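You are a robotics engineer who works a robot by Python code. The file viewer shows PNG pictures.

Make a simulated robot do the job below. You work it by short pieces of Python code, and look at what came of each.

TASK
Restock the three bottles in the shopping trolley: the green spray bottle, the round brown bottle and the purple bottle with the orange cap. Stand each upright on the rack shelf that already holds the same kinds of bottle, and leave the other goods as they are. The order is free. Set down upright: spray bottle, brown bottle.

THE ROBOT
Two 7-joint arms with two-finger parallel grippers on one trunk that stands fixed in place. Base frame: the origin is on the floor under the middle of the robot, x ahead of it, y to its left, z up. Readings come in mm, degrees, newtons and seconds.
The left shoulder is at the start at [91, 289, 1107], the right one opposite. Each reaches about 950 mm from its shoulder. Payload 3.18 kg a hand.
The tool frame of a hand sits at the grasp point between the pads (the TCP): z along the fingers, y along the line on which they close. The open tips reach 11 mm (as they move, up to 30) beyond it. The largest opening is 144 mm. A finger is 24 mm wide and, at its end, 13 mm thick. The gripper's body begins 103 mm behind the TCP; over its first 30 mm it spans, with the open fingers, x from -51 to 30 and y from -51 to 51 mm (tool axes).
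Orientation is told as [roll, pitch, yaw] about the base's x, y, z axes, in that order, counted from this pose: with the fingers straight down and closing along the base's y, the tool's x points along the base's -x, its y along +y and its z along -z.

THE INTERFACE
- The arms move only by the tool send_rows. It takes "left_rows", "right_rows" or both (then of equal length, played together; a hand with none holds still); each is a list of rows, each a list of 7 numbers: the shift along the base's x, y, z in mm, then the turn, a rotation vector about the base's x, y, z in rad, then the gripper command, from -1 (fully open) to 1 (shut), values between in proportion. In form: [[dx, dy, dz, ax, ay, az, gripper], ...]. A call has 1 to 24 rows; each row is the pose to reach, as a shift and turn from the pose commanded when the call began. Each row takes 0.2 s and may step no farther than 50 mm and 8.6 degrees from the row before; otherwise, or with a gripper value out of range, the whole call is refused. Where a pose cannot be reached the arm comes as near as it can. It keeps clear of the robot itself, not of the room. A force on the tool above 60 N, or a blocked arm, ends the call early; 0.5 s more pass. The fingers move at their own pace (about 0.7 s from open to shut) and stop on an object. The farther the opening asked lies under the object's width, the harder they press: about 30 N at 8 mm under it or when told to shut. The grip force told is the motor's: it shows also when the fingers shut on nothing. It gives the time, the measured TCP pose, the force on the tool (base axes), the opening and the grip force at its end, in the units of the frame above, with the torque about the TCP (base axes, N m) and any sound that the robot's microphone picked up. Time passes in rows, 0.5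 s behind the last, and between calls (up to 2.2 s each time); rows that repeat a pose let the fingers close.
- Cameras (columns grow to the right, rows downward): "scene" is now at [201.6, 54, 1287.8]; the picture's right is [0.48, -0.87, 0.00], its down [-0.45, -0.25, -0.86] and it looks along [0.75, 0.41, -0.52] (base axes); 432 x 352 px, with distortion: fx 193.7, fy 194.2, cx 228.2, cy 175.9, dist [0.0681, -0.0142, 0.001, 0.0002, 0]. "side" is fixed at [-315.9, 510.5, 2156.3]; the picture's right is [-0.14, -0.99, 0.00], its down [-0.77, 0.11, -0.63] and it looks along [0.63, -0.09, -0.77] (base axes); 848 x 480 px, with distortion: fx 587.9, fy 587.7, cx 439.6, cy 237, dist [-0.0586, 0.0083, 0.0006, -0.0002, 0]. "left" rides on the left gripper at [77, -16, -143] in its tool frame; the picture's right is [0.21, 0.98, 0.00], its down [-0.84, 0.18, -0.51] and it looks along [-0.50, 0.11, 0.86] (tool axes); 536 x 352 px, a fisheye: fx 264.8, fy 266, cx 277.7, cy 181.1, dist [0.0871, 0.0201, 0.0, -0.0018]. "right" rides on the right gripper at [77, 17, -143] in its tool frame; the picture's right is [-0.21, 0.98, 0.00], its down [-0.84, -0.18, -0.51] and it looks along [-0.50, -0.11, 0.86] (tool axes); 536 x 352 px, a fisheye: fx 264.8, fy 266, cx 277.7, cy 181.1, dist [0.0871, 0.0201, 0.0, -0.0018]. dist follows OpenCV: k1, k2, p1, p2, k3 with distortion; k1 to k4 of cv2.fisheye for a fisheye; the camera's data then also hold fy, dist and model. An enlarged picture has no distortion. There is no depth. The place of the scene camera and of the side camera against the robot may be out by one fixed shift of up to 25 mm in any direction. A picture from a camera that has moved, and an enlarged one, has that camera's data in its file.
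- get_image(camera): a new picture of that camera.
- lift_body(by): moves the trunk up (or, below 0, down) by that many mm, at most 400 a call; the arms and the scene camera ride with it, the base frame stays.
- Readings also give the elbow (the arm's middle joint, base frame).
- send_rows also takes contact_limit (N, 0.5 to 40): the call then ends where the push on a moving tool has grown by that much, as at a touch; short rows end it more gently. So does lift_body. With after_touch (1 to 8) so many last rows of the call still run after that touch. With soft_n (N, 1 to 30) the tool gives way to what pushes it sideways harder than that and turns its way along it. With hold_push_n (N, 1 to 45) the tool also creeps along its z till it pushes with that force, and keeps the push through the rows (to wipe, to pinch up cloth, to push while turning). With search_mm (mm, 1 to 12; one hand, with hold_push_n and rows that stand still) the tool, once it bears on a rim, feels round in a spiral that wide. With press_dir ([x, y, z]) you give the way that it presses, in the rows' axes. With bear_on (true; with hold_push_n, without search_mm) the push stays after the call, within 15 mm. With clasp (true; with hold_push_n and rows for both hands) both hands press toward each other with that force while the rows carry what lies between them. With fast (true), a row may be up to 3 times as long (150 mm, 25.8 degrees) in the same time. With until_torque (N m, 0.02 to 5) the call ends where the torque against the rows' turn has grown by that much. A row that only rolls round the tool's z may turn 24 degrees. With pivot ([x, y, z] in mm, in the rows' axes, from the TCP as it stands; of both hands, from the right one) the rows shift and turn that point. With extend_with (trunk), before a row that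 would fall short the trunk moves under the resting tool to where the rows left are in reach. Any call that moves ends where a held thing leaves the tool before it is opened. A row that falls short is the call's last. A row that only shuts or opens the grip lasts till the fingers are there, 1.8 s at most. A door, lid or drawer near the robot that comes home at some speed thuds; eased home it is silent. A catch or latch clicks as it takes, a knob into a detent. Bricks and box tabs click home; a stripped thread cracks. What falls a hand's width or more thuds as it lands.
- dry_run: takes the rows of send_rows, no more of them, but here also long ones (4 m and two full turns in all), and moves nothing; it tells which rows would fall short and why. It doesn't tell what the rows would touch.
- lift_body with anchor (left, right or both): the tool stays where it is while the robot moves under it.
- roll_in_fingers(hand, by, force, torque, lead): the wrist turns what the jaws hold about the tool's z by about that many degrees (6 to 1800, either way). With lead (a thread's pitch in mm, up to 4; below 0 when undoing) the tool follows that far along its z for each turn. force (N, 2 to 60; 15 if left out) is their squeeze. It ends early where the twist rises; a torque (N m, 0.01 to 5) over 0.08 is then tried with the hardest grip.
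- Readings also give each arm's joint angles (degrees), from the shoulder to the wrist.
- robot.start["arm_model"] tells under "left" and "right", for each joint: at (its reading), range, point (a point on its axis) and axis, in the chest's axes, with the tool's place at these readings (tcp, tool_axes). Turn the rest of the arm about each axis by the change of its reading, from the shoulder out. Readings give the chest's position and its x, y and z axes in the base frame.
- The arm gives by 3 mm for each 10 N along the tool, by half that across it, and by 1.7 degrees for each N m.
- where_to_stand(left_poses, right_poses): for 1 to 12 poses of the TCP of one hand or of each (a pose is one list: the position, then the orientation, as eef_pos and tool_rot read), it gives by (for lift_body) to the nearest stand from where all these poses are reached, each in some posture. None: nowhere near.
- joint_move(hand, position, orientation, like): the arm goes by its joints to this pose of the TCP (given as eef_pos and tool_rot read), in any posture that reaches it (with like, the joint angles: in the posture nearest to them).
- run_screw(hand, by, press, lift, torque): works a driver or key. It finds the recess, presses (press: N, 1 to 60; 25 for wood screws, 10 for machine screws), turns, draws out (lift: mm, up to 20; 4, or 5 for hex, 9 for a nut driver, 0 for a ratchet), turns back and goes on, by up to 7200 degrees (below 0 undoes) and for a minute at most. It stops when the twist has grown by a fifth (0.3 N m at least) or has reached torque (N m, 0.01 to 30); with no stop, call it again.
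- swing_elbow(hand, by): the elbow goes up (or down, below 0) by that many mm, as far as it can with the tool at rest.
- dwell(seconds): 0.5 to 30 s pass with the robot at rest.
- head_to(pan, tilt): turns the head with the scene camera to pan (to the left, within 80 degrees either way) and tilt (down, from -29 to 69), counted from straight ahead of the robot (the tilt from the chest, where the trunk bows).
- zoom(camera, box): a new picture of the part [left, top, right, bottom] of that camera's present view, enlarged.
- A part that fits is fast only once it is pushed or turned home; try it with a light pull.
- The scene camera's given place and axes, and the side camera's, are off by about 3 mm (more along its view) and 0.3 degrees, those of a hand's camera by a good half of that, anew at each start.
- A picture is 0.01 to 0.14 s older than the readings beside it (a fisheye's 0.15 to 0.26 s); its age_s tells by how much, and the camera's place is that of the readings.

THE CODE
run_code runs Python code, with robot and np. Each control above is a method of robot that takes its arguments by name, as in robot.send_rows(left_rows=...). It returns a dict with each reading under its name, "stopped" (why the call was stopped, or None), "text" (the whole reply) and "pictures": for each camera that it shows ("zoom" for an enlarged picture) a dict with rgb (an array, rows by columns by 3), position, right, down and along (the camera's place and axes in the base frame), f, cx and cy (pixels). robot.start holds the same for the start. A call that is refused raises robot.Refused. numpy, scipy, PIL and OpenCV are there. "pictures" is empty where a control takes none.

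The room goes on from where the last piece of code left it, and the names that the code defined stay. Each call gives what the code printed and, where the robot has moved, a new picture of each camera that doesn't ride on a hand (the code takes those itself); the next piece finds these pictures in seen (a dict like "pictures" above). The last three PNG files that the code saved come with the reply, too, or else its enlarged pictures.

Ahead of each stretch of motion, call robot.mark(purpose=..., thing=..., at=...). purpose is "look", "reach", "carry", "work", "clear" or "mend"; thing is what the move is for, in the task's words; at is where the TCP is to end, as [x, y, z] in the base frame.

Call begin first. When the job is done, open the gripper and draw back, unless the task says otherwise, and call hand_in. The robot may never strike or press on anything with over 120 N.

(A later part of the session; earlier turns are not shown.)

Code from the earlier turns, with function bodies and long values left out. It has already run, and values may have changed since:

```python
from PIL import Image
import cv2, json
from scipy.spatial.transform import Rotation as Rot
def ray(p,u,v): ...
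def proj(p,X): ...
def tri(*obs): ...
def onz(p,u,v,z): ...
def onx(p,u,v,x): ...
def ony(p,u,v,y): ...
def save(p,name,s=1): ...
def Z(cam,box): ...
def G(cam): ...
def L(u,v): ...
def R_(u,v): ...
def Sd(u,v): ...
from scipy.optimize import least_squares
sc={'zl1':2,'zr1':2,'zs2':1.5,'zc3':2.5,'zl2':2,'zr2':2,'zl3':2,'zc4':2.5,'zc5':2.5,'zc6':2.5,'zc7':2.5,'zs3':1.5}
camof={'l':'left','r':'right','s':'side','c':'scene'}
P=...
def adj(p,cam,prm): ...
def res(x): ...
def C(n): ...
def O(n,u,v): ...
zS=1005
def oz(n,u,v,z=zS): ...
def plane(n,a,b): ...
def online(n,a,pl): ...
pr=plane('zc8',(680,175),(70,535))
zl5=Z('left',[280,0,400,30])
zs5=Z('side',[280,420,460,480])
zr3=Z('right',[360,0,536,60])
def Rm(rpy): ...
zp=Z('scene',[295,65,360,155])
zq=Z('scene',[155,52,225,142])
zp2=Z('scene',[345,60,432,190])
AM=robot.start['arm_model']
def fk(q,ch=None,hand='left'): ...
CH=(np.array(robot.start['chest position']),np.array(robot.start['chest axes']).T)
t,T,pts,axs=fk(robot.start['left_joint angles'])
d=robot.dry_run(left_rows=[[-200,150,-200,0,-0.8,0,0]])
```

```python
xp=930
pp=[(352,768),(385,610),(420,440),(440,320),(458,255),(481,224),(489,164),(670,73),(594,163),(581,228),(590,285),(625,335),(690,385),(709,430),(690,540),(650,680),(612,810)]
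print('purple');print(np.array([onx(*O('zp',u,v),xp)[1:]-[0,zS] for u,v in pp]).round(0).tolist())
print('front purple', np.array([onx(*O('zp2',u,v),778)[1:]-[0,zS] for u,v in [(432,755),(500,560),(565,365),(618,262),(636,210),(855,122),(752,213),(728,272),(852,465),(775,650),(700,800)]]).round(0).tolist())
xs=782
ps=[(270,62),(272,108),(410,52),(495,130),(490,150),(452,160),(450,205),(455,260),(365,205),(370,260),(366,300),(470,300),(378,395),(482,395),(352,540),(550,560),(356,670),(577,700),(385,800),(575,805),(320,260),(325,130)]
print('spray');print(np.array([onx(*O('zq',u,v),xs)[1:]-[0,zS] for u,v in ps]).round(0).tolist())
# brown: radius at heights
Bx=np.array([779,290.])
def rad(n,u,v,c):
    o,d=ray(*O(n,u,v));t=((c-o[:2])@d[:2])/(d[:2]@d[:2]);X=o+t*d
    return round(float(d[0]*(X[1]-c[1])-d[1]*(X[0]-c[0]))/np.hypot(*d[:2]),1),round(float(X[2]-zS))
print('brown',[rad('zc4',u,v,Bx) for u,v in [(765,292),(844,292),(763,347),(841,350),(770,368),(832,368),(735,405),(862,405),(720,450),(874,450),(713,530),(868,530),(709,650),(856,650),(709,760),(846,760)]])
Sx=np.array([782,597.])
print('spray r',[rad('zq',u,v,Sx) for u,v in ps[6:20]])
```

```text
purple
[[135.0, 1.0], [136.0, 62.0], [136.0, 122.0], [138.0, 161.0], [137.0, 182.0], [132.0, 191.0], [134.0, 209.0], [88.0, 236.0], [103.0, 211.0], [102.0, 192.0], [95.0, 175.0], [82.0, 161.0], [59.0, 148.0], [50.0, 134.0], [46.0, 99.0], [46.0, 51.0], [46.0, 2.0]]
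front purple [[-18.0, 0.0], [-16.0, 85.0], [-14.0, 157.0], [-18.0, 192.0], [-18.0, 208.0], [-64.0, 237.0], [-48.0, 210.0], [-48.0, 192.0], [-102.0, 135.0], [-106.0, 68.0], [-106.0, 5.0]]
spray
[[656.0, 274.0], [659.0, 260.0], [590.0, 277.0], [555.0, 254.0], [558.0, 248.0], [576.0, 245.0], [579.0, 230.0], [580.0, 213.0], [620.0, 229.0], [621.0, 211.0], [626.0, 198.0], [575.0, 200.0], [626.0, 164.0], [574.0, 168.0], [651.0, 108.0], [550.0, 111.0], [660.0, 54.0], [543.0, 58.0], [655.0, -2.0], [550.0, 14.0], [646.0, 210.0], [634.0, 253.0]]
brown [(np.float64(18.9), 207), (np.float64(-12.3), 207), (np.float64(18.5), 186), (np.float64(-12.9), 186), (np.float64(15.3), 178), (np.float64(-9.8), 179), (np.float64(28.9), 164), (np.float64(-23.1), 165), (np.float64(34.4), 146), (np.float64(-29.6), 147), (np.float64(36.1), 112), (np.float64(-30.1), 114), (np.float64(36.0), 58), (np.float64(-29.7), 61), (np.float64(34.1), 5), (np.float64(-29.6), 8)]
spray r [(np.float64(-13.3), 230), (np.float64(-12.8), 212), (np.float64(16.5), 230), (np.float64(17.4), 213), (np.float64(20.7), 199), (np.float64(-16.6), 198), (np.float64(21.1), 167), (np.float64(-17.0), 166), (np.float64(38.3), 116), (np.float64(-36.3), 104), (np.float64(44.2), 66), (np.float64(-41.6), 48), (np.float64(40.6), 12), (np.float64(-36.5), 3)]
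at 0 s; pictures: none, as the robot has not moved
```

```python
th=np.linspace(0,2*np.pi,72,endpoint=False)
def slab(rows,e=2,step=2):
    rows=np.array(rows,float);out=[]
    for h in np.arange(rows[0,0],rows[-1,0]+.01,step):
        c,a,b=[np.interp(h,rows[:,0],rows[:,i]) for i in(1,2,3)]
        ee=np.interp(h,rows[:,0],rows[:,4]) if rows.shape[1]>4 else e
        out.append(np.stack([c+a*np.sign(np.cos(th))*abs(np.cos(th))**(2/ee),b*np.sign(np.sin(th))*abs(np.sin(th))**(2/ee),np.full_like(th,h)],1))
    return out
def mbrown(_=None): return [slab([(0,0,26,26),(5,0,31.5,31.5),(12,0,32.5,32.5),(140,0,32.7,32.7),(148,0,32,32),(164,0,26,26),(178,0,13,13),(186,0,13,13)]),slab([(186,0,15.6,15.6),(207,0,15.6,15.6)],step=3)]
def mpurple(t=20): # x axis points to the low shoulder side
    return [slab([(0,0,39,t-5,4),(6,0,44.5,t,4),(100,0,45,t,4),(134,-2,43.5,t,4),(148,-7,39,t-.5,3.5),(161,-19,28,t-1,3),(175,-25,21,t-2,2.4),(184,-27,18.5,17.5,2),(191,-27,15,15,2)]),slab([(191,-27,15.6,15.6),(210,-27,15.6,15.6),(216,-22,12,12),(226,-11,7,7),(236,2,2.5,2.5)])]
def mspray(t=27,w=46): # x axis points to the nozzle
    return [slab([(0,0,w-10,t-7,2.6),(8,0,w-4,t-2,2.6),(55,0,w,t,2.6),(110,0,w-7,t-2,2.4),(140,0,w-17,t-5,2.2),(166,0,19.5,18.5,2),(200,0,19,18,2),(211,0,14,14,2)]),slab([(212,0,15,15),(230,0,15,15)]),
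      slab([(230,0,16,13,4),(244,2,20,13,4),(248,-5,33,13,4),(256,2,40,13,4),(260,7,44,13,4),(268,10,41,13,4),(277,17,30,12,4)],step=1),slab([(260,55,6,8,4),(274,55,6,8,4)]),slab([(210,46,3,5.5,4),(232,39,4,5.5,4),(256,35,4,5.5,4)])]
def place(parts,ps):
    R=Rot.from_euler('xy',ps[3:5],degrees=True).as_matrix()@Rot.from_euler('z',ps[5],degrees=True).as_matrix()
    return [[s@R.T+ps[:3] for s in p] for p in parts]
def mask(n,parts,pic=None,s=None):
    p=C(n) if pic is None else pic; s=sc[n] if s is None else s
    H,W=p['rgb'].shape[:2];m=np.zeros((int(H*s),int(W*s)),np.uint8)
    for part in parts:
        pr_=[proj(p,sl)*s for sl in part]
        for a,b in zip(pr_[:-1],pr_[1:]):
            cv2.fillConvexPoly(m,cv2.convexHull((np.vstack([a,b])*16).astype(np.int32)),255,shift=4)
    return m
def overlay(n,objs,name,pic=None,s=None):
    p=C(n) if pic is None else pic; s=sc[n] if s is None else s
    im=np.array(Image.fromarray(p['rgb']).resize((int(p['rgb'].shape[1]*s),int(p['rgb'].shape[0]*s)),Image.LANCZOS))
    for o,col in zip(objs,[(255,0,0),(255,255,0),(0,255,255),(255,0,255)]):
        cs,_=cv2.findContours(mask(n,o,p,s),cv2.RETR_LIST,cv2.CHAIN_APPROX_NONE);cv2.drawContours(im,cs,-1,col,1)
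    Image.fromarray(im).save(name)
def sdist(p,s,parts,uv):
    uv=np.array(uv,float);best=np.full(len(uv),-1e9)
    for part in parts:
        pr_=[proj(p,sl)*s for sl in part[::2]+[part[-1]]]
        for a,b in zip(pr_[:-1],pr_[1:]):
            h=cv2.convexHull(np.vstack([a,b]).astype(np.float32))
            best=np.maximum(best,[cv2.pointPolygonTest(h,(float(u),float(v)),True) for u,v in uv])
    return best
def fit(model,x0,sil,kp,prior):
    def f(x):
        parts=place(model(x[6:]),x[:6]);r=[]
        for n,uv in sil.items(): r+=list(sdist(C(n),sc[n],parts,uv)/2.5)
        for loc,n,u,v in kp:
            X=place([[np.array([loc],float)]],x[:6])[0][0];r+=list((proj(C(n),X)[0]*sc[n]-[u,v])/2.5)
        return np.r_[r,(x-x0)/prior]
    s=least_squares(f,x0+.01,diff_step=None,x_scale=1,loss='soft_l1',jac=lambda x:np.stack([(f(x+e*.3)-f(x-e*.3))/.6 for e in np.eye(len(x))],1),max_nfev=15)
    print(s.x.round(1),(s.fun*2.5).round(0));return s.x
xb=fit(lambda a:mbrown(),np.array([330,690,574,0,-3,0.]),
 {'zl1':[(171,500),(230,582),(330,562),(230,398),(360,326)],'zr1':[(208,575),(240,623),(300,468),(400,597),(500,427)],'zs2':[(757,420),(800,555),(925,657),(1025,560),(995,400)],'zc3':[(393,560),(480,705),(620,807),(735,715),(640,545)]},
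 [((0,0,207),)+k for k in P['bcap']],np.array([50,50,50,10,10,.1]))
xpu=fit(lambda a:mpurple(a[0]),np.array([375,835,575,0,-3,88.,20]),
 {'zl1':[(459,630),(520,563),(500,685),(812,680),(740,621),(740,766)],'zr1':[(700,477),(840,475),(600,600),(750,603)],'zs2':[(243,400),(280,515),(335,610),(480,611),(612,540),(560,360),(260,310)],'zc3':[(331,330),(555,440),(500,325)]},
 [((2,0,235),)+k for k in P['otip']],np.array([50,50,50,10,10,20,5]))
xsp=fit(lambda a:mspray(a[0],a[1]),np.array([410,758,574,0,-3,182.,27,46]),
 {'zl1':[(270,890),(340,938),(470,875),(300,760),(400,686),(517,850),(610,860),(695,605)],'zr1':[(329,760),(360,817),(520,785),(400,655),(560,621),(703,655),(800,714),(947,550)],'zs2':[(685,373),(765,260),(585,290),(715,75),(514,100)],'zc3':[(735,537),(855,420),(610,440),(750,280),(500,65),(557,97)]},
 [((55,0,274),)+k for k in P['ytop']]+[((46,0,210),'zl1',560,605),((46,0,210),'zr1',737,541),((46,0,210),'zs2',600,243),((46,0,210),'zc3',423,301)],np.array([50,50,50,10,10,20,5,5]))
def objs(): return [place(mbrown(),xb),place(mpurple(xpu[6]),xpu),place(mspray(*xsp[6:]),xsp)]
overlay('zl1',objs(),'a.png');overlay('zr1',objs(),'b.png');overlay('zs2',objs(),'c.png')
```

```text
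[ 3.365e+02  6.908e+02  5.745e+02  4.000e-01 -4.600e+00 -0.000e+00] [ -1.  -0.   3.   1.   1.  -3.  -1. -16.   2.   2.  -0.  -7.  -0.   3.
  -6.  -1.  -8.   0.  -5.  -2.   1.  -1.  -1.   0.  -0.   3.   3.  -1.
   0.   0.   0.   0.  -0.  -0.]
[ 3.572e+02  8.313e+02  5.770e+02 -5.000e-01  4.200e+00  8.890e+01
  2.220e+01] [ 0.  4. -0.  2.  1.  3. -1.  3. -0. -1.  4. -3.  1.  0.  1.  1.  1. -0.
 -2.  5. -1.  3. -2. -1.  0.  1. -2.  1. -1. -0.  0. -0.  2.  0.  1.]
[422.1 743.2 578.2  -2.8  -5.3 181.5   2.5  66.3] [  3.  -6. -21.   8.   4.  21.  -5.  -3.   4.   1.   3.   4.   7.  30.
  27.   0.   1.  -1. -45.  -2.   1.   2.   1.   3.   1.  -4.  16.   7.
  -4.  -3.   1.  -7.   1.   0.   4.   3.   1.  14.  -7.   7.   1.   1.
  -1.   0.  -1.  -1.  -0. -12.  10.]
at 0 s; pictures: a.png, b.png, c.png
```

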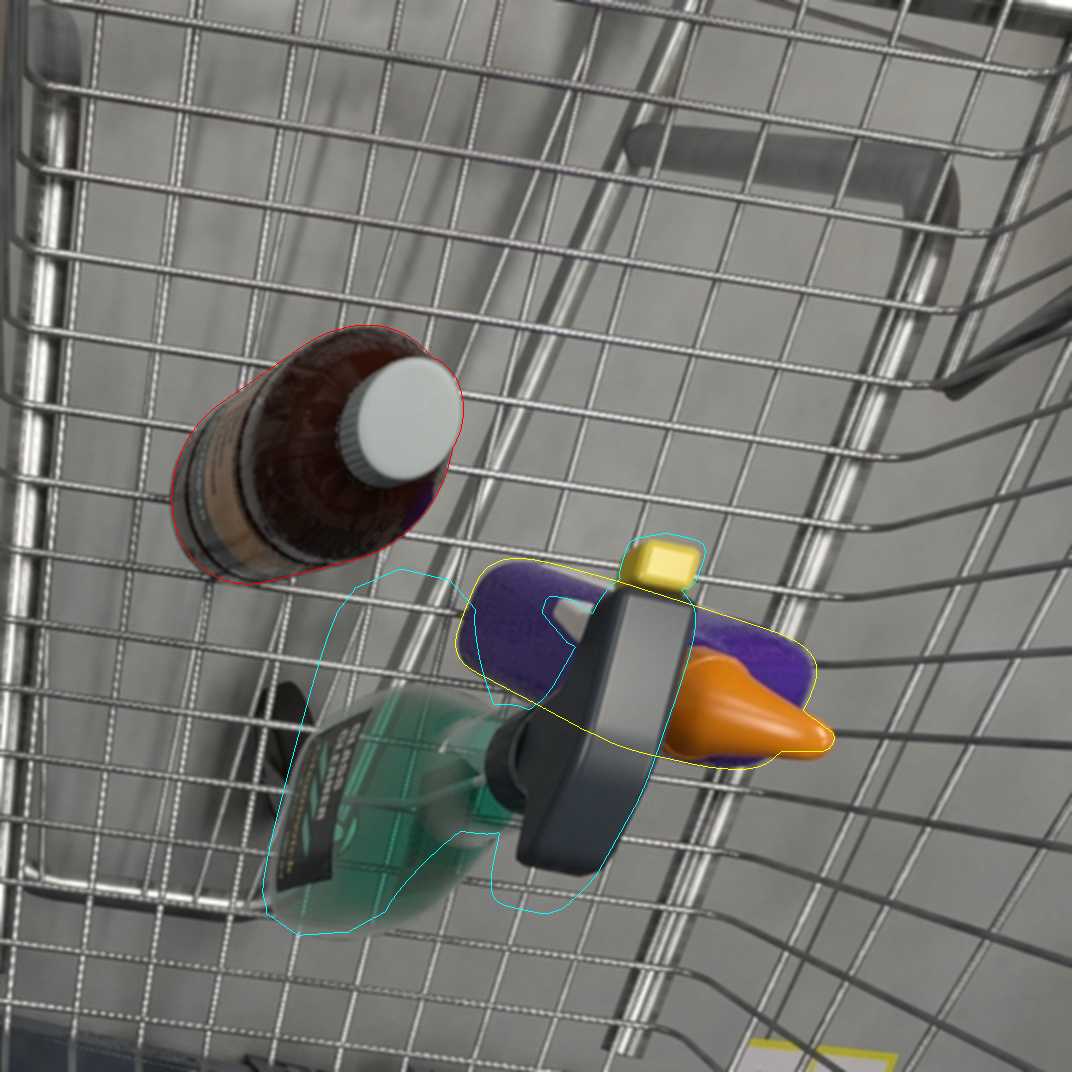

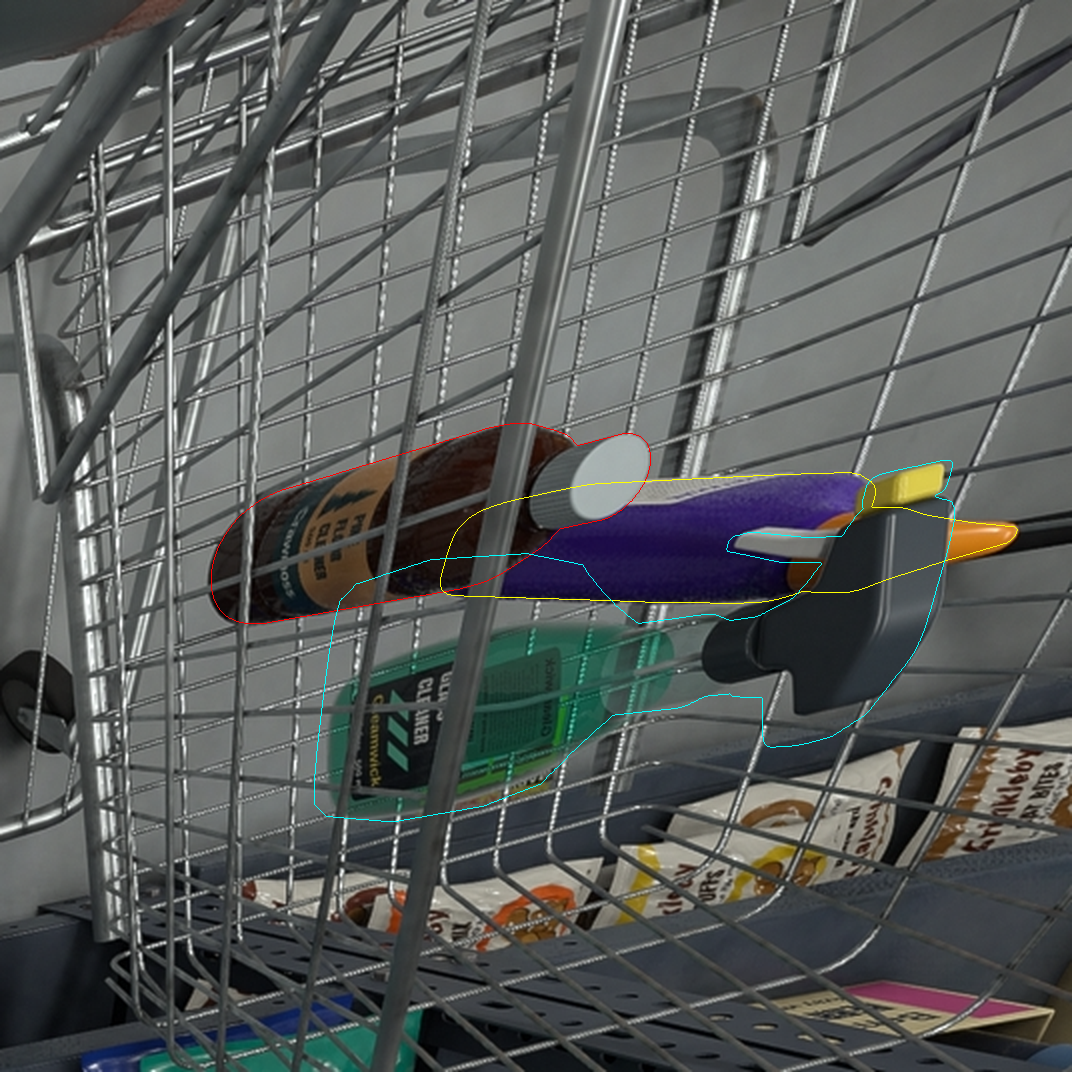

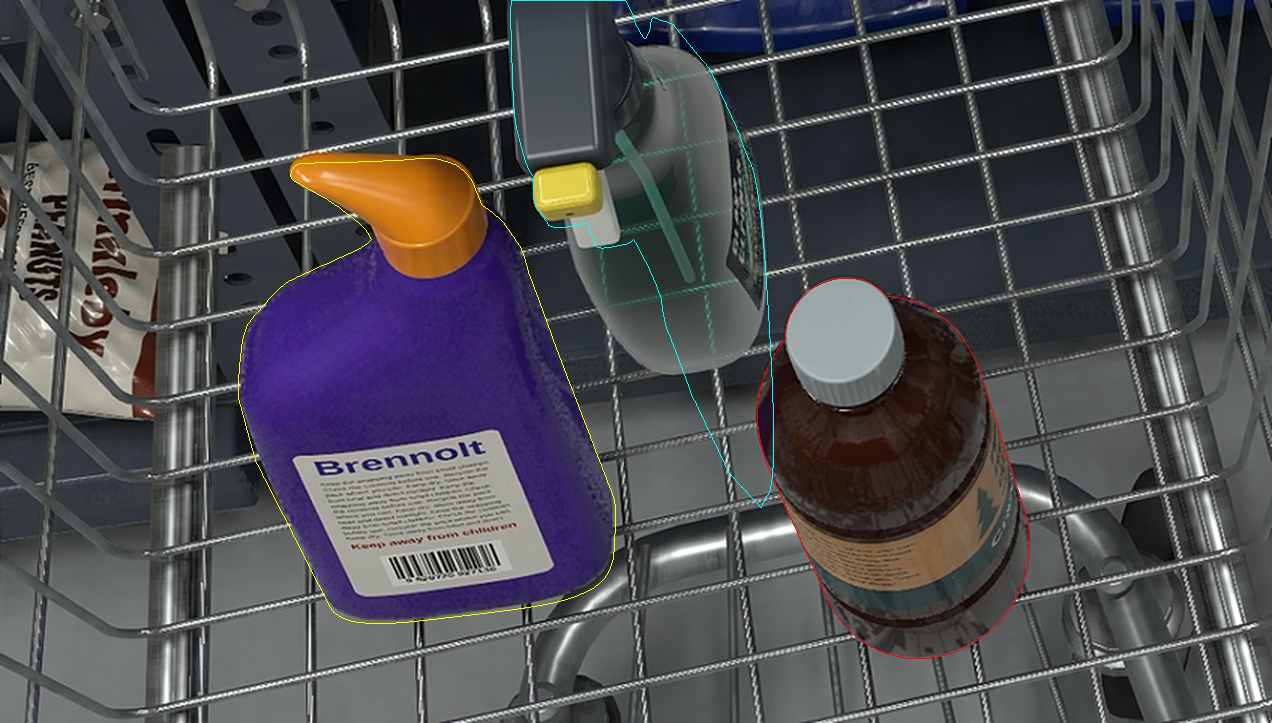

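```python
def mspray(t=27,w=46,k=.85,H=1.):
    ps=[slab([(0,0,w-12,t-7,2.6),(8,0,w-5,t-2,2.6),(55,0,w,t,2.6),(110,0,w-6,t-2,2.4),(140,0,w-15,t-5,2.2),(166,0,19.5,18.5,2),(200,0,19,18,2),(211,0,14,14,2)]),slab([(212,0,15,15),(230,0,15,15)])]
    hd=[slab([(230,0,16,12,4),(244,2,20,12,4),(248,-5,33,12,4),(256,2,40,12,4),(260,7,44,12,4),(268,10,41,12,4),(277,17,30,11,4)],step=1),slab([(260,55,6,7.5,4),(274,55,6,7.5,4)]),slab([(210,46,3,5,4),(232,39,4,5,4),(256,35,4,5,4)])]
    return [[s*[1,1,H] for s in p] for p in ps]+[[s*[k,1,H] for s in p] for p in hd]
def fit2(model,x0,sil,kp,prior):
    def f(x):
        parts=place(model(x[6:]),x[:6]);r=[]
        for n,uv in sil.items(): r+=list(sdist(C(n),sc[n],parts,uv)/2.5)
        for loc,n,u,v in kp:
            X=place([[np.array([loc(x)],float)]],x[:6])[0][0];r+=list((proj(C(n),X)[0]*sc[n]-[u,v])/2.5)
        return np.r_[r,(x-x0)/prior]
    s=least_squares(f,x0+.01,x_scale=1,loss='soft_l1',jac=lambda x:np.stack([(f(x+e*.3)-f(x-e*.3))/.6 for e in np.eye(len(x))],1),max_nfev=20)
    print(s.x.round(1).tolist(),(s.fun*2.5).round(0));return s.x
yt=lambda x:(55*x[8]/100,0,274*x[9]/100);tt=lambda x:(46*x[8]/100,0,210*x[9]/100)
xsp=fit2(lambda a:mspray(a[0],a[1],a[2]/100,a[3]/100),np.array([420,758,578,0,-5,182.,25,42,85,100]),
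 {'zl1':[(270,890),(340,938),(470,875),(300,760),(400,686),(517,850),(610,860),(695,605)],'zr1':[(329,760),(360,817),(520,785),(400,655),(560,621),(800,714),(947,550),(690,695)],'zs2':[(685,373),(765,260),(585,290),(715,75),(514,100)],'zc3':[(735,537),(855,420),(610,440),(750,280),(500,65),(557,97)]},
 [(yt,)+k for k in P['ytop']]+[(tt,'zl1',560,605),(tt,'zr1',737,541),(tt,'zs2',600,243),(tt,'zc3',423,301)],np.array([50,50,50,10,10,20,3,3,5,1]))
def objs(): return [place(mbrown(),xb),place(mpurple(xpu[6]),xpu),place(mspray(xsp[6],xsp[7],xsp[8]/100,xsp[9]/100),xsp)]
overlay('zl1',objs(),'a.png');overlay('zr1',objs(),'b.png');overlay('zc3',objs(),'c.png')
```

```text
[447.6, 762.4, 584.4, 1.1, -12.5, 182.6, 26.9, 45.6, 86.0, 100.3] [ -1.   2.   1.   3.  -4.  -3.  -8.  -2.   4.  -1.   1.   0.   2.   3.
   1.  13.  -0.   2.  -3.  -6.  -1.  -0.  -4.  10.  -3.  -3.   2.   1.
  -4.   0.   7.  -3.   8.   3.  30.   5.  16.  -0. -24.  21. -11.   1.
   0.   0.   0.  -2.   0.   2.   3.   1.   1.]
at 0 s; pictures: a.png, b.png, c.png
```

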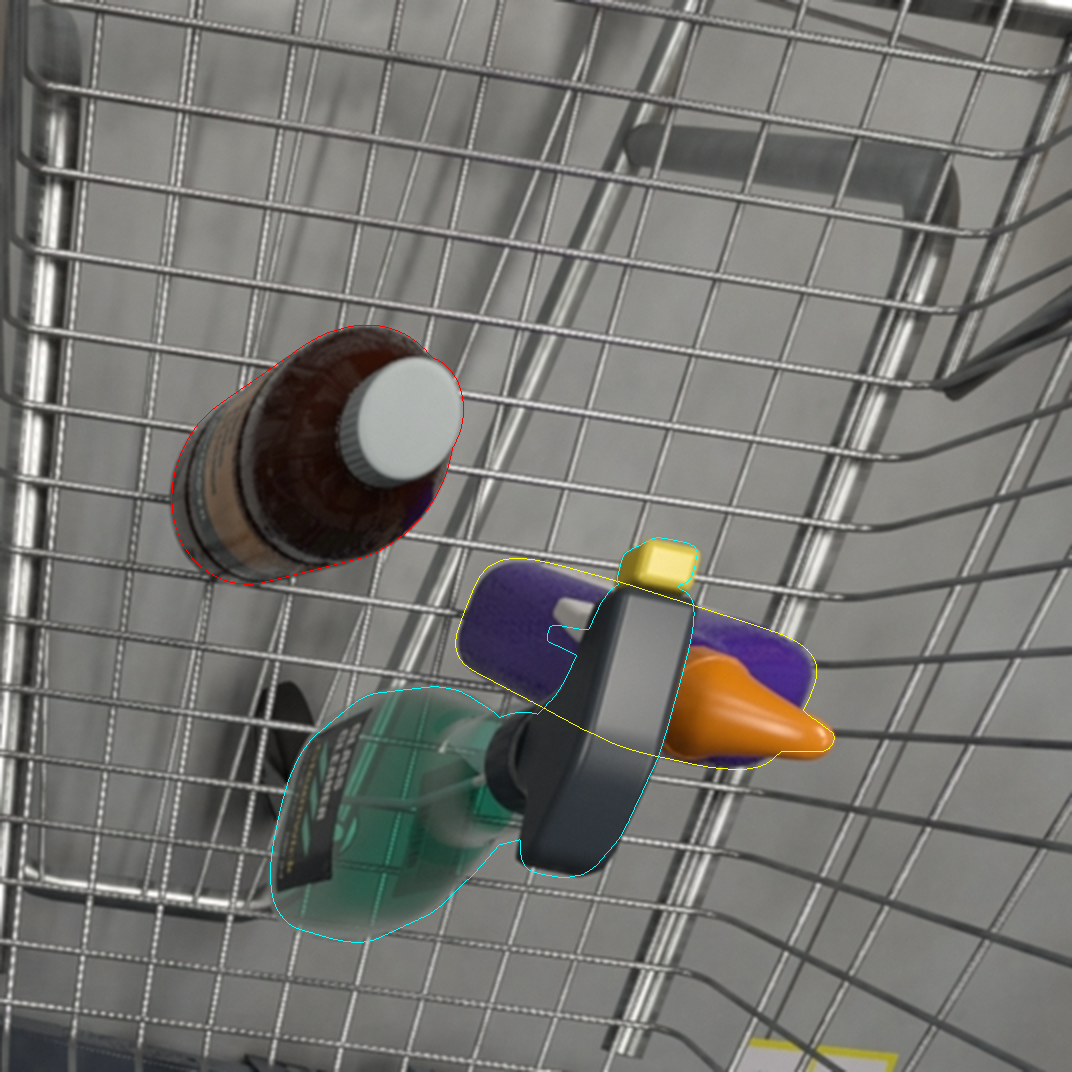

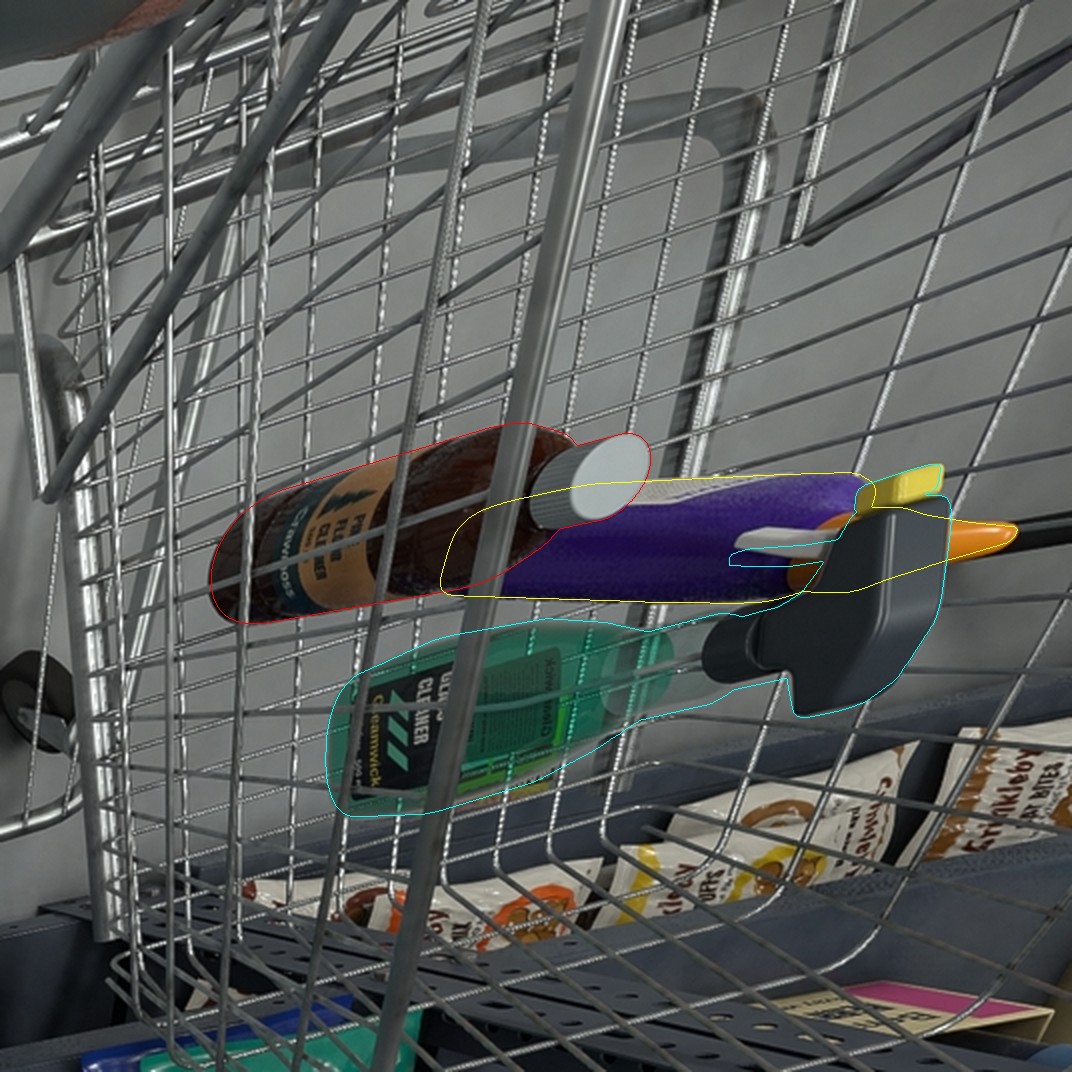

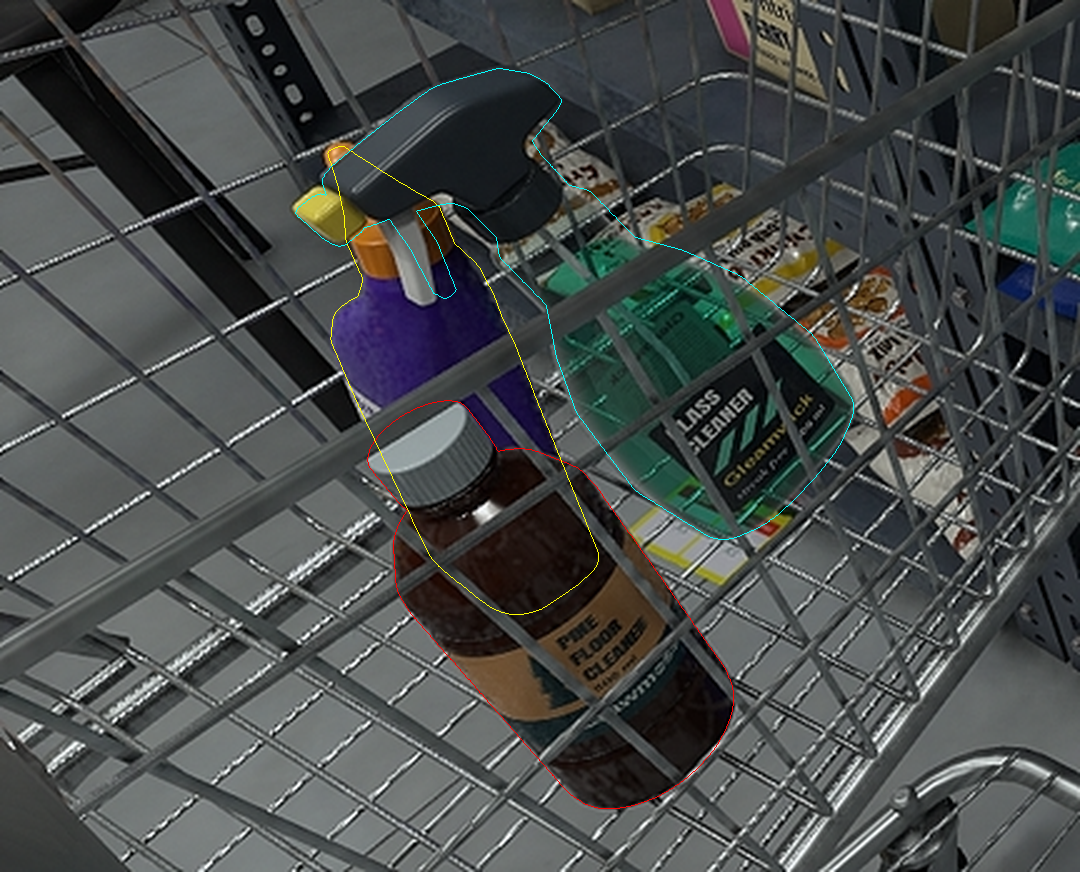

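```python
RNG=np.array(AM['left']['range'])
def Rh(al,yaw=0,roll=0): return Rm([roll,-(90-al),yaw])
def rpy(R): return Rot.from_matrix(R@np.diag([-1.,1,-1])).as_euler('xyz',degrees=True)
def jac(q):
    t,T,pts,axs=fk(q);return t,T,np.array([np.r_[np.cross(a,t-p),a*200] for p,a in zip(pts,axs)]).T,pts
def ik(q,pos,R,it=60,mid=0.):
    q=np.array(q,float)
    for _ in range(it):
        t,T,J,pts=jac(q);e=np.r_[pos-t,200*Rot.from_matrix(R@T.T).as_rotvec()]
        Jp=J.T@np.linalg.inv(J@J.T+25*np.eye(6));dq=np.degrees(Jp@e)
        if mid: dq+=(np.eye(7)-Jp@J)@(mid*(RNG.mean(1)-q))
        m=abs(dq).max();dq*=min(1,10/(m+1e-9));q=np.clip(q+dq,RNG[:,0],RNG[:,1])
        if np.linalg.norm(e)<.05 and not mid:break
    t,T,J,pts=jac(q);return q,np.linalg.norm(np.r_[pos-t,200*Rot.from_matrix(R@T.T).as_rotvec()]),pts
def segd(a,b,c,d):
    s=np.linspace(0,1,25)[:,None];A=a+(b-a)*s;c=np.array(c,float);d=np.array(d,float)
    t=np.clip((A-c)@(d-c)/((d-c)@(d-c)),0,1)[:,None];return np.linalg.norm(A-(c+t*(d-c)),axis=1).min()
OBS={'rimR':([629,616,826],[35,487,967]),'rimL':([616,961,829],[10,990,962]),'bar':([37,488,965],[5,990,962]),'flapmid':([68,560,825],[35,950,825]),'flaplo':([99,584,680],[66,920,680]),'handle':([-50,470,1020],[-85,1000,1020]),'lipU':([660,-130,1363],[660,920,1363]),'lipT':([660,-130,1405],[660,920,1405]),'edge':([660,-130,1005],[660,920,1005])}
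def clear(q):
    t,T,pts,axs=fk(q);out={}
    for nm,(a,b) in {'up':(pts[1],pts[3]),'fore':(pts[3],pts[5]),'hand':(pts[5],t-103*T[:,2])}.items():
        ds={k:segd(a,b,*v) for k,v in OBS.items()};k=min(ds,key=ds.get);out[nm]=(k,int(ds[k]))
    return out
rs=np.random.RandomState(0)
def sols(pos,R,n=60):
    out=[]
    for _ in range(n):
        q,e,pts=ik(rs.uniform(RNG[:,0],RNG[:,1]),np.array(pos,float),R,80)
        if e<1: out.append((q,pts[3]))
    return sorted(out,key=lambda s:(np.sign(s[0][5]),s[1][0]))
for nm,pos,R in [('brown',[328.5,690,674],Rh(42,15)),('purple',[356,831,675],Rh(35,-1)),('spray',[425,760,687],Rh(16,2))]:
    print(nm)
    for q,el in sols(pos,R,40): print(q.round(0).astype(int).tolist(),el.round(0),clear(q))
```

```text
2, -133, 18, -172] [-135.  558. 1005.] {'up': ('handle', 21), 'fore': ('bar', 46), 'hand': ('flapmid', 88)}
[112, 129, -140, 112, -158, 11, -138] [-116.  583. 1044.] {'up': ('handle', 41), 'fore': ('handle', 16), 'hand': ('flapmid', 88)}
[45, 106, -106, 112, 107, 38, -30] [  43.  647. 1163.] {'up': ('handle', 163), 'fore': ('bar', 77), 'hand': ('flapmid', 88)}
[5, 2, 76, 112, -164, 100, 97] [ 56. 332. 746.] {'up': ('rimR', 184), 'fore': ('flapmid', 55), 'hand': ('flapmid', 88)}
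[23, 105, -90, 112, 105, 45, -27] [  77.  648. 1172.] {'up': ('handle', 178), 'fore': ('flapmid', 88), 'hand': ('flapmid', 88)}
[21, 105, -88, 112, 105, 46, -26] [  81.  648. 1173.] {'up': ('handle', 180), 'fore': ('flapmid', 88), 'hand': ('flapmid', 88)}
[170, 72, 115, 112, 103, 56, -23] [ 133.  644. 1179.] {'up': ('rimR', 190), 'fore': ('flapmid', 88), 'hand': ('flapmid', 88)}
[31, 0, 96, 112, 164, 126, 61] [211. 320. 763.] {'up': ('rimR', 203), 'fore': ('flapmid', 88), 'hand': ('flapmid', 88)}
[34, 0, 98, 112, 160, 128, 56] [230. 322. 771.] {'up': ('rimR', 204), 'fore': ('flapmid', 88), 'hand': ('flapmid', 88)}
[117, 52, 140, 112, 102, 90, -15] [ 296.  589. 1141.] {'up': ('rimR', 201), 'fore': ('flapmid', 88), 'hand': ('flapmid', 88)}
[66, 12, 121, 112, 119, 139, 12] [369. 392. 893.] {'up': ('rimR', 164), 'fore': ('rimR', 49), 'hand': ('flapmid', 88)}
[79, 21, 129, 112, 110, 131, 0] [391. 442. 965.] {'up': ('rimR', 140), 'fore': ('rimR', 6), 'hand': ('flapmid', 88)}
purple
[136, 121, -146, 66, 164, -45, -83] [-37. 609. 987.] {'up': ('handle', 38), 'fore': ('bar', 24), 'hand': ('flapmid', 105)}
[-24, 45, 48, 66, 127, -62, -60] [-33. 563. 900.] {'up': ('rimR', 30), 'fore': ('flapmid', 32), 'hand': ('flapmid', 105)}
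[-17, 41, 55, 66, 118, -71, -54] [-16. 545. 870.] {'up': ('rimR', 36), 'fore': ('flapmid', 21), 'hand': ('flapmid', 105)}
[-14, 39, 57, 66, 115, -74, -53] [ -8. 540. 861.] {'up': ('rimR', 40), 'fore': ('flapmid', 17), 'hand': ('flapmid', 105)}
[170, 143, -119, 66, 111, -80, -51] [  6. 531. 847.] {'up': ('bar', 49), 'fore': ('flapmid', 11), 'hand': ('flapmid', 105)}
[92, 98, -147, 66, -118, -51, -124] [  56.  652. 1086.] {'up': ('bar', 125), 'fore': ('bar', 72), 'hand': ('flapmid', 105)}
[24, 94, -91, 66, -101, -58, -128] [  92.  654. 1098.] {'up': ('rimR', 144), 'fore': ('bar', 96), 'hand': ('flapmid', 105)}
[12, 94, -80, 66, -99, -59, -128] [  96.  654. 1099.] {'up': ('rimR', 145), 'fore': ('bar', 98), 'hand': ('flapmid', 105)}
[18, 30, 85, 66, 87, -112, -46] [128. 498. 810.] {'up': ('rimR', 84), 'fore': ('flapmid', 65), 'hand': ('flapmid', 105)}
[21, 30, 88, 66, 85, -115, -47] [140. 497. 811.] {'up': ('rimR', 84), 'fore': ('flapmid', 75), 'hand': ('flapmid', 105)}
[32, 30, 98, 66, 74, -125, -49] [192. 500. 827.] {'up': ('rimR', 78), 'fore': ('rimR', 101), 'hand': ('flapmid', 105)}
[84, 55, 142, 66, -18, -110, -104] [ 270.  596. 1026.] {'up': ('rimR', 119), 'fore': ('flapmid', 105), 'hand': ('flapmid', 105)}
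[69, 44, 130, 66, 14, -125, -84] [287. 560. 959.] {'up': ('rimR', 54), 'fore': ('rimR', 54), 'hand': ('flapmid', 105)}
[150, 131, -136, 66, -74, 56, 85] [-40. 577. 925.] {'up': ('rimR', 37), 'fore': ('flapmid', 41), 'hand': ('flapmid', 105)}
[-43, 58, 35, 66, -42, 45, 75] [-38. 607. 983.] {'up': ('handle', 40), 'fore': ('bar', 27), 'hand': ('flapmid', 105)}
[9, 31, 77, 66, -149, 102, 70] [ 85. 504. 812.] {'up': ('flapmid', 60), 'fore': ('flapmid', 30), 'hand': ('flapmid', 105)}
[43, 94, -108, 66, 46, 57, 22] [  86.  654. 1097.] {'up': ('rimR', 142), 'fore': ('bar', 92), 'hand': ('flapmid', 105)}
[17, 30, 84, 66, -164, 111, 62] [123. 498. 809.] {'up': ('flapmid', 83), 'fore': ('flapmid', 61), 'hand': ('flapmid', 105)}
[-60, 102, -27, 66, 64, 73, 12] [ 156.  648. 1100.] {'up': ('rimR', 154), 'fore': ('flapmid', 105), 'hand': ('flapmid', 105)}
[33, 31, 99, 66, 164, 126, 41] [197. 501. 829.] {'up': ('rimR', 76), 'fore': ('rimR', 98), 'hand': ('flapmid', 105)}
[33, 31, 99, 66, 164, 126, 41] [197. 501. 829.] {'up': ('rimR', 76), 'fore': ('rimR', 98), 'hand': ('flapmid', 105)}
[45, 33, 110, 66, 142, 132, 27] [242. 512. 861.] {'up': ('rimR', 53), 'fore': ('rimR', 58), 'hand': ('flapmid', 105)}
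[92, 60, 147, 66, 84, 101, 5] [ 250.  613. 1054.] {'up': ('rimR', 138), 'fore': ('flapmid', 105), 'hand': ('flapmid', 105)}
[91, 60, 146, 66, 85, 102, 5] [ 253.  611. 1051.] {'up': ('rimR', 136), 'fore': ('flapmid', 105), 'hand': ('flapmid', 105)}
[50, 35, 114, 66, 132, 133, 21] [258. 521. 880.] {'up': ('rimR', 35), 'fore': ('rimR', 36), 'hand': ('flapmid', 105)}
[56, 37, 119, 66, 123, 133, 16] [272. 531. 902.] {'up': ('rimR', 12), 'fore': ('rimR', 12), 'hand': ('flapmid', 105)}
spray
[162, 147, -136, 77, 134, -49, -75] [-31. 505. 839.] {'up': ('rimR', 70), 'fore': ('flapmid', 21), 'hand': ('flaplo', 126)}
[-44, 85, -13, 77, -84, -63, -149] [  75.  651. 1059.] {'up': ('bar', 106), 'fore': ('bar', 79), 'hand': ('flaplo', 126)}
[152, 93, 147, 77, -79, -67, -148] [  90.  652. 1065.] {'up': ('bar', 118), 'fore': ('bar', 91), 'hand': ('flaplo', 126)}
[-19, 88, -43, 77, -78, -68, -148] [  93.  652. 1066.] {'up': ('bar', 121), 'fore': ('bar', 93), 'hand': ('flaplo', 126)}
[32, 89, -96, 77, -75, -70, -147] [ 102.  652. 1068.] {'up': ('bar', 128), 'fore': ('bar', 100), 'hand': ('flaplo', 126)}
[35, 89, -99, 77, -75, -70, -147] [ 102.  652. 1068.] {'up': ('bar', 128), 'fore': ('bar', 101), 'hand': ('flaplo', 126)}
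[63, 88, -128, 77, -74, -71, -147] [ 107.  652. 1069.] {'up': ('rimR', 130), 'fore': ('bar', 104), 'hand': ('flaplo', 126)}
[69, 88, -135, 77, -73, -72, -147] [ 109.  652. 1070.] {'up': ('rimR', 130), 'fore': ('bar', 105), 'hand': ('flaplo', 126)}
[80, 87, -147, 77, -72, -73, -147] [ 113.  652. 1071.] {'up': ('rimR', 131), 'fore': ('bar', 108), 'hand': ('flaplo', 126)}
[32, 16, 96, 77, 90, -116, -53] [210. 417. 786.] {'up': ('rimR', 147), 'fore': ('flaplo', 126), 'hand': ('flaplo', 126)}
[42, 17, 106, 77, 83, -126, -54] [254. 426. 810.] {'up': ('rimR', 138), 'fore': ('rimR', 122), 'hand': ('flaplo', 126)}
[45, 18, 109, 77, 81, -130, -54] [268. 431. 821.] {'up': ('rimR', 132), 'fore': ('rimR', 111), 'hand': ('flaplo', 126)}
[57, 24, 122, 77, 68, -140, -60] [310. 461. 871.] {'up': ('rimR', 90), 'fore': ('rimR', 63), 'hand': ('flaplo', 126)}
[70, 33, 135, 77, 45, -141, -76] [330. 504. 933.] {'up': ('rimR', 56), 'fore': ('rimR', 1), 'hand': ('flaplo', 126)}
[-32, 48, 28, 77, -19, 35, 54] [-48. 571. 921.] {'up': ('rimR', 41), 'fore': ('flapmid', 16), 'hand': ('flaplo', 126)}
[-25, 40, 37, 77, -50, 41, 72] [-47. 536. 876.] {'up': ('rimR', 51), 'fore': ('flapmid', 4), 'hand': ('flaplo', 126)}
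[-38, 56, 21, 77, 8, 36, 36] [-37. 598. 960.] {'up': ('bar', 51), 'fore': ('flapmid', 35), 'hand': ('flaplo', 126)}
[-18, 33, 44, 77, -70, 48, 79] [-33. 508. 842.] {'up': ('rimR', 69), 'fore': ('flapmid', 19), 'hand': ('flaplo', 126)}
[-49, 75, 5, 77, 49, 51, 5] [  27.  641. 1034.] {'up': ('bar', 69), 'fore': ('bar', 35), 'hand': ('flaplo', 126)}
[-48, 82, -5, 77, 58, 60, -1] [  59.  649. 1052.] {'up': ('bar', 94), 'fore': ('bar', 65), 'hand': ('flaplo', 126)}
[-48, 83, -7, 77, 59, 61, -2] [  64.  649. 1055.] {'up': ('bar', 98), 'fore': ('bar', 69), 'hand': ('flaplo', 126)}
[61, 88, -126, 77, 67, 71, -7] [ 107.  652. 1069.] {'up': ('rimR', 129), 'fore': ('bar', 104), 'hand': ('flaplo', 126)}
[80, 87, -147, 77, 68, 73, -7] [ 113.  652. 1071.] {'up': ('rimR', 131), 'fore': ('bar', 108), 'hand': ('flaplo', 126)}
[80, 87, -147, 77, 68, 73, -7] [ 113.  652. 1071.] {'up': ('rimR', 131), 'fore': ('bar', 108), 'hand': ('flaplo', 126)}
[22, 15, 86, 77, -148, 103, 62] [156. 416. 771.] {'up': ('rimR', 146), 'fore': ('flaplo', 109), 'hand': ('flaplo', 126)}
[29, 15, 93, 77, -160, 111, 55] [192. 415. 779.] {'up': ('rimR', 148), 'fore': ('flaplo', 124), 'hand': ('flaplo', 126)}
[80, 43, 147, 77, 101, 131, -13] [318. 551. 992.] {'up': ('rimR', 90), 'fore': ('rimR', 62), 'hand': ('flaplo', 126)}
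[73, 36, 139, 77, 110, 139, -8] [329. 519. 953.] {'up': ('rimR', 61), 'fore': ('rimR', 20), 'hand': ('flaplo', 126)}
at 0 s; pictures: none, as the robot has not moved
```

```python
from scipy.interpolate import PchipInterpolator
from scipy.spatial.transform import Slerp
cmd={'pos':np.array(robot.start['left_eef_pos'],float),'R':Rm(robot.start['left_tool_rot']),'g':-1.}
last={'r':robot.start}
def gw(w): return float(np.clip(1-2*w/144.,-1,1))
def path(wps,start=None,vmax=40.,wmax=7.,ease=(2,3),hold=0):
    # wps: (pos,R,g); smooth curve through them, eased at both ends
    st=start or cmd
    Ps=np.array([st['pos']]+[np.array(w[0],float) for w in wps]);Rs=[st['R']]+[w[1] for w in wps];gs=[st['g']]+[w[2] for w in wps]
    rv=np.array([Rot.from_matrix(R@Rs[0].T).as_rotvec() for R in Rs])
    sp=[w[3] if len(w)>3 else 1. for w in wps]
    d=[max(np.linalg.norm(Ps[i+1]-Ps[i])/vmax,np.degrees(Rot.from_matrix(Rs[i+1]@Rs[i].T).magnitude())/wmax,1e-3)/sp[i] for i in range(len(wps))]
    s=np.r_[0,np.cumsum(d)];f=PchipInterpolator(s,np.c_[Ps,rv,gs])
    ss=np.linspace(0,s[-1],600);V=f(ss)
    c=np.maximum(np.linalg.norm(np.diff(V[:,:3],axis=0),axis=1)/vmax,np.degrees(np.linalg.norm(np.diff(V[:,3:6],axis=0),axis=1))/wmax)
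    spd=np.interp((ss[1:]+ss[:-1])/2,(s[1:]+s[:-1])/2,sp);c=c/spd+1e-9
    L_=np.r_[0,np.cumsum(c)]
    n=1
    while True:
        w=np.array([min(1,(i+1)/(ease[0]+1),(n-i)/(ease[1]+1)) for i in range(n)])
        if w.sum()>=L_[-1]:break
        n+=1
    u=np.cumsum(w)/w.sum()*L_[-1];V=f(np.interp(u,L_,ss))
    out=[(v[:3],Rot.from_rotvec(v[3:6]).as_matrix()@Rs[0],float(np.clip(v[6],-1,1))) for v in V]
    return out+[out[-1]]*hold
def torows(ps,st=None):
    st=st or cmd
    return [[*map(float,p-st['pos']),*map(float,Rot.from_matrix(R@st['R'].T).as_rotvec()),g] for p,R,g in ps]
def sim(ps,q=None,mid=0.,every=2):
    q=np.array(q if q is not None else last['r']['left_joint angles'],float)
    for i,(p,R,g) in enumerate(ps):
        q,e,pts=ik(q,p,R,8 if mid else 40,mid)
        if i%every==0 or i==len(ps)-1: print(i,p.round(0).astype(int).tolist(),q.round(0).astype(int).tolist(),round(e,1),'el',pts[3].round(0).astype(int).tolist(),clear(q))
    return q
def show(r):
    global CH
    CH=(np.array(r['chest position']),np.array(r['chest axes']).T) if 'chest position' in r else CH
    print({k:r[k] for k in ('stopped','time','left_eef_pos','left_tool_rot','left_wrist_force','left_moment','left_finger_gap','left_gripper_force','left_joint angles','left_elbow','chest position') if k in r})
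    extra=[l for l in r['text'].split('\n') if not l.startswith(('left_','right_','time','trunk','chest','head'))]
    print(extra,clear(r['left_joint angles']))
def go(ps,**kw):
    k=int(np.ceil(len(ps)/24));n=int(np.ceil(len(ps)/k))
    for i in range(0,len(ps),n):
        ch=ps[i:i+n];r=robot.send_rows(left_rows=torows(ch),**kw);last['r']=r
        if r['stopped']:
            cmd.update(pos=np.array(r['left_eef_pos'],float),R=Rm(r['left_tool_rot']),g=ch[-1][2]);show(r);return r
        cmd.update(pos=ch[-1][0].copy(),R=ch[-1][1],g=ch[-1][2]);show(r)
    return r
gb=gw(92)
p1=path([([345,640,1110],Rh(68,8),gw(115)),([285,678,880],Rh(52,15),gb)])
print(len(p1));q=sim(p1);print(robot.dry_run(left_rows=torows(p1))['text'])
st=dict(pos=p1[-1][0],R=p1[-1][1],g=gb)
p2=path([([290,680,745],Rh(47,15),gb),([328.5,690,674],Rh(42,15),gb)],st);q=sim(p2,q)
st=dict(pos=p2[-1][0],R=p2[-1][1],g=gb)
p3=path([([320,685,800],Rh(43,15),1),([350,660,1050],Rh(46,8),1),([560,460,1130],Rh(46.5,-10),1),([770,420,1115],Rh(46.5,-10),1)],st);q=sim(p3,q)
```

```text
15
0 [452, 543, 1276] [8, 144, 9, 71, -88, 135, 126] 0.0 el [136, 498, 1403] {'up': ('handle', 245), 'fore': ('lipT', 245), 'hand': ('lipT', 210)}
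2 [417, 576, 1235] [23, 133, 5, 86, -92, 126, 139] 0.0 el [72, 553, 1358] {'up': ('handle', 232), 'fore': ('lipT', 286), 'hand': ('lipU', 257)}
4 [379, 612, 1179] [46, 122, -9, 100, -100, 120, 147] 0.0 el [8, 599, 1282] {'up': ('handle', 199), 'fore': ('handle', 270), 'hand': ('lipU', 318)}
6 [347, 638, 1115] [74, 121, -35, 111, -103, 111, 153] 0.0 el [-51, 609, 1210] {'up': ('handle', 156), 'fore': ('handle', 190), 'hand': ('rimR', 316)}
8 [322, 657, 1046] [91, 128, -58, 121, -104, 96, 158] 0.0 el [-109, 590, 1160] {'up': ('handle', 120), 'fore': ('handle', 148), 'hand': ('rimR', 250)}
10 [302, 670, 973] [101, 136, -76, 127, -107, 81, 161] 0.0 el [-151, 562, 1116] {'up': ('handle', 93), 'fore': ('handle', 113), 'hand': ('rimR', 190)}
12 [289, 677, 908] [107, 142, -90, 130, -112, 69, 163] 0.0 el [-176, 537, 1079] {'up': ('handle', 78), 'fore': ('handle', 70), 'hand': ('rimR', 149)}
14 [285, 678, 880] [110, 144, -97, 130, -115, 64, 164] 0.0 el [-183, 527, 1064] {'up': ('handle', 74), 'fore': ('handle', 49), 'hand': ('rimR', 137)}
every row is in reach
0 [285, 678, 867] [110, 145, -99, 130, -116, 63, 164] 0.0 el [-183, 525, 1058] {'up': ('handle', 72), 'fore': ('handle', 40), 'hand': ('rimR', 134)}
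2 [287, 679, 801] [116, 146, -112, 127, -121, 53, 164] 0.0 el [-184, 515, 1024] {'up': ('handle', 60), 'fore': ('handle', 9), 'hand': ('bar', 105)}
4 [296, 682, 723] [122, 147, -127, 120, -125, 40, 164] 0.1 el [-174, 508, 984] {'up': ('handle', 50), 'fore': ('bar', 34), 'hand': ('flapmid', 100)}
6 [323, 688, 682] [130, 146, -135, 113, -126, 34, 163] 0.0 el [-152, 510, 948] {'up': ('handle', 43), 'fore': ('flapmid', 50), 'hand': ('flapmid', 86)}
7 [329, 690, 674] [132, 146, -137, 112, -126, 33, 163] 0.0 el [-147, 511, 941] {'up': ('handle', 44), 'fore': ('flapmid', 43), 'hand': ('flapmid', 88)}
0 [327, 690, 687] [130, 146, -135, 113, -126, 34, 163] 0.0 el [-151, 512, 947] {'up': ('handle', 43), 'fore': ('flapmid', 53), 'hand': ('flapmid', 90)}
2 [321, 687, 751] [124, 146, -125, 121, -125, 40, 166] 0.0 el [-165, 516, 980] {'up': ('handle', 42), 'fore': ('bar', 21), 'hand': ('bar', 123)}
4 [320, 684, 828] [118, 144, -112, 127, -121, 49, 168] 0.0 el [-174, 524, 1017] {'up': ('handle', 50), 'fore': ('handle', 9), 'hand': ('bar', 121)}
6 [325, 679, 904] [112, 142, -97, 130, -114, 58, 167] 0.0 el [-171, 537, 1051] {'up': ('handle', 62), 'fore': ('handle', 41), 'hand': ('rimR', 140)}
8 [334, 673, 981] [108, 138, -82, 129, -107, 68, 164] 0.0 el [-158, 555, 1082] {'up': ('handle', 74), 'fore': ('handle', 83), 'hand': ('rimR', 185)}
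10 [352, 658, 1054] [104, 132, -68, 125, -101, 79, 161] 0.0 el [-130, 580, 1110] {'up': ('handle', 89), 'fore': ('handle', 110), 'hand': ('rimR', 242)}
12 [395, 607, 1090] [100, 123, -59, 125, -101, 84, 164] 0.0 el [-83, 609, 1127] {'up': ('handle', 102), 'fore': ('handle', 109), 'hand': ('rimR', 267)}
14 [444, 551, 1110] [96, 112, -52, 126, -104, 87, 170] 0.0 el [-19, 636, 1136] {'up': ('handle', 123), 'fore': ('handle', 123), 'hand': ('rimR', 290)}
16 [498, 498, 1124] [95, 97, -47, 124, -112, 95, 172] 4.8 el [70, 653, 1131] {'up': ('rimR', 159), 'fore': ('handle', 172), 'hand': ('lipU', 284)}
18 [564, 459, 1130] [90, 81, -41, 118, -125, 103, 172] 4.4 el [168, 646, 1116] {'up': ('rimR', 164), 'fore': ('bar', 207), 'hand': ('lipU', 229)}
20 [637, 437, 1129] [93, 68, -44, 108, -135, 106, 171] 0.0 el [247, 619, 1106] {'up': ('rimR', 171), 'fore': ('lipU', 199), 'hand': ('lipU', 176)}
22 [713, 423, 1124] [95, 58, -48, 95, -140, 104, 168] 0.0 el [305, 585, 1105] {'up': ('rimR', 184), 'fore': ('lipU', 130), 'hand': ('lipU', 124)}
24 [761, 420, 1117] [96, 52, -50, 85, -142, 101, 165] 0.0 el [336, 560, 1107] {'up': ('rimR', 194), 'fore': ('lipU', 94), 'hand': ('lipU', 94)}
25 [770, 420, 1115] [97, 51, -50, 83, -142, 100, 164] 0.0 el [341, 555, 1107] {'up': ('rimR', 196), 'fore': ('lipU', 89), 'hand': ('lipU', 89)}
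at 0 s; pictures: scene, side
```

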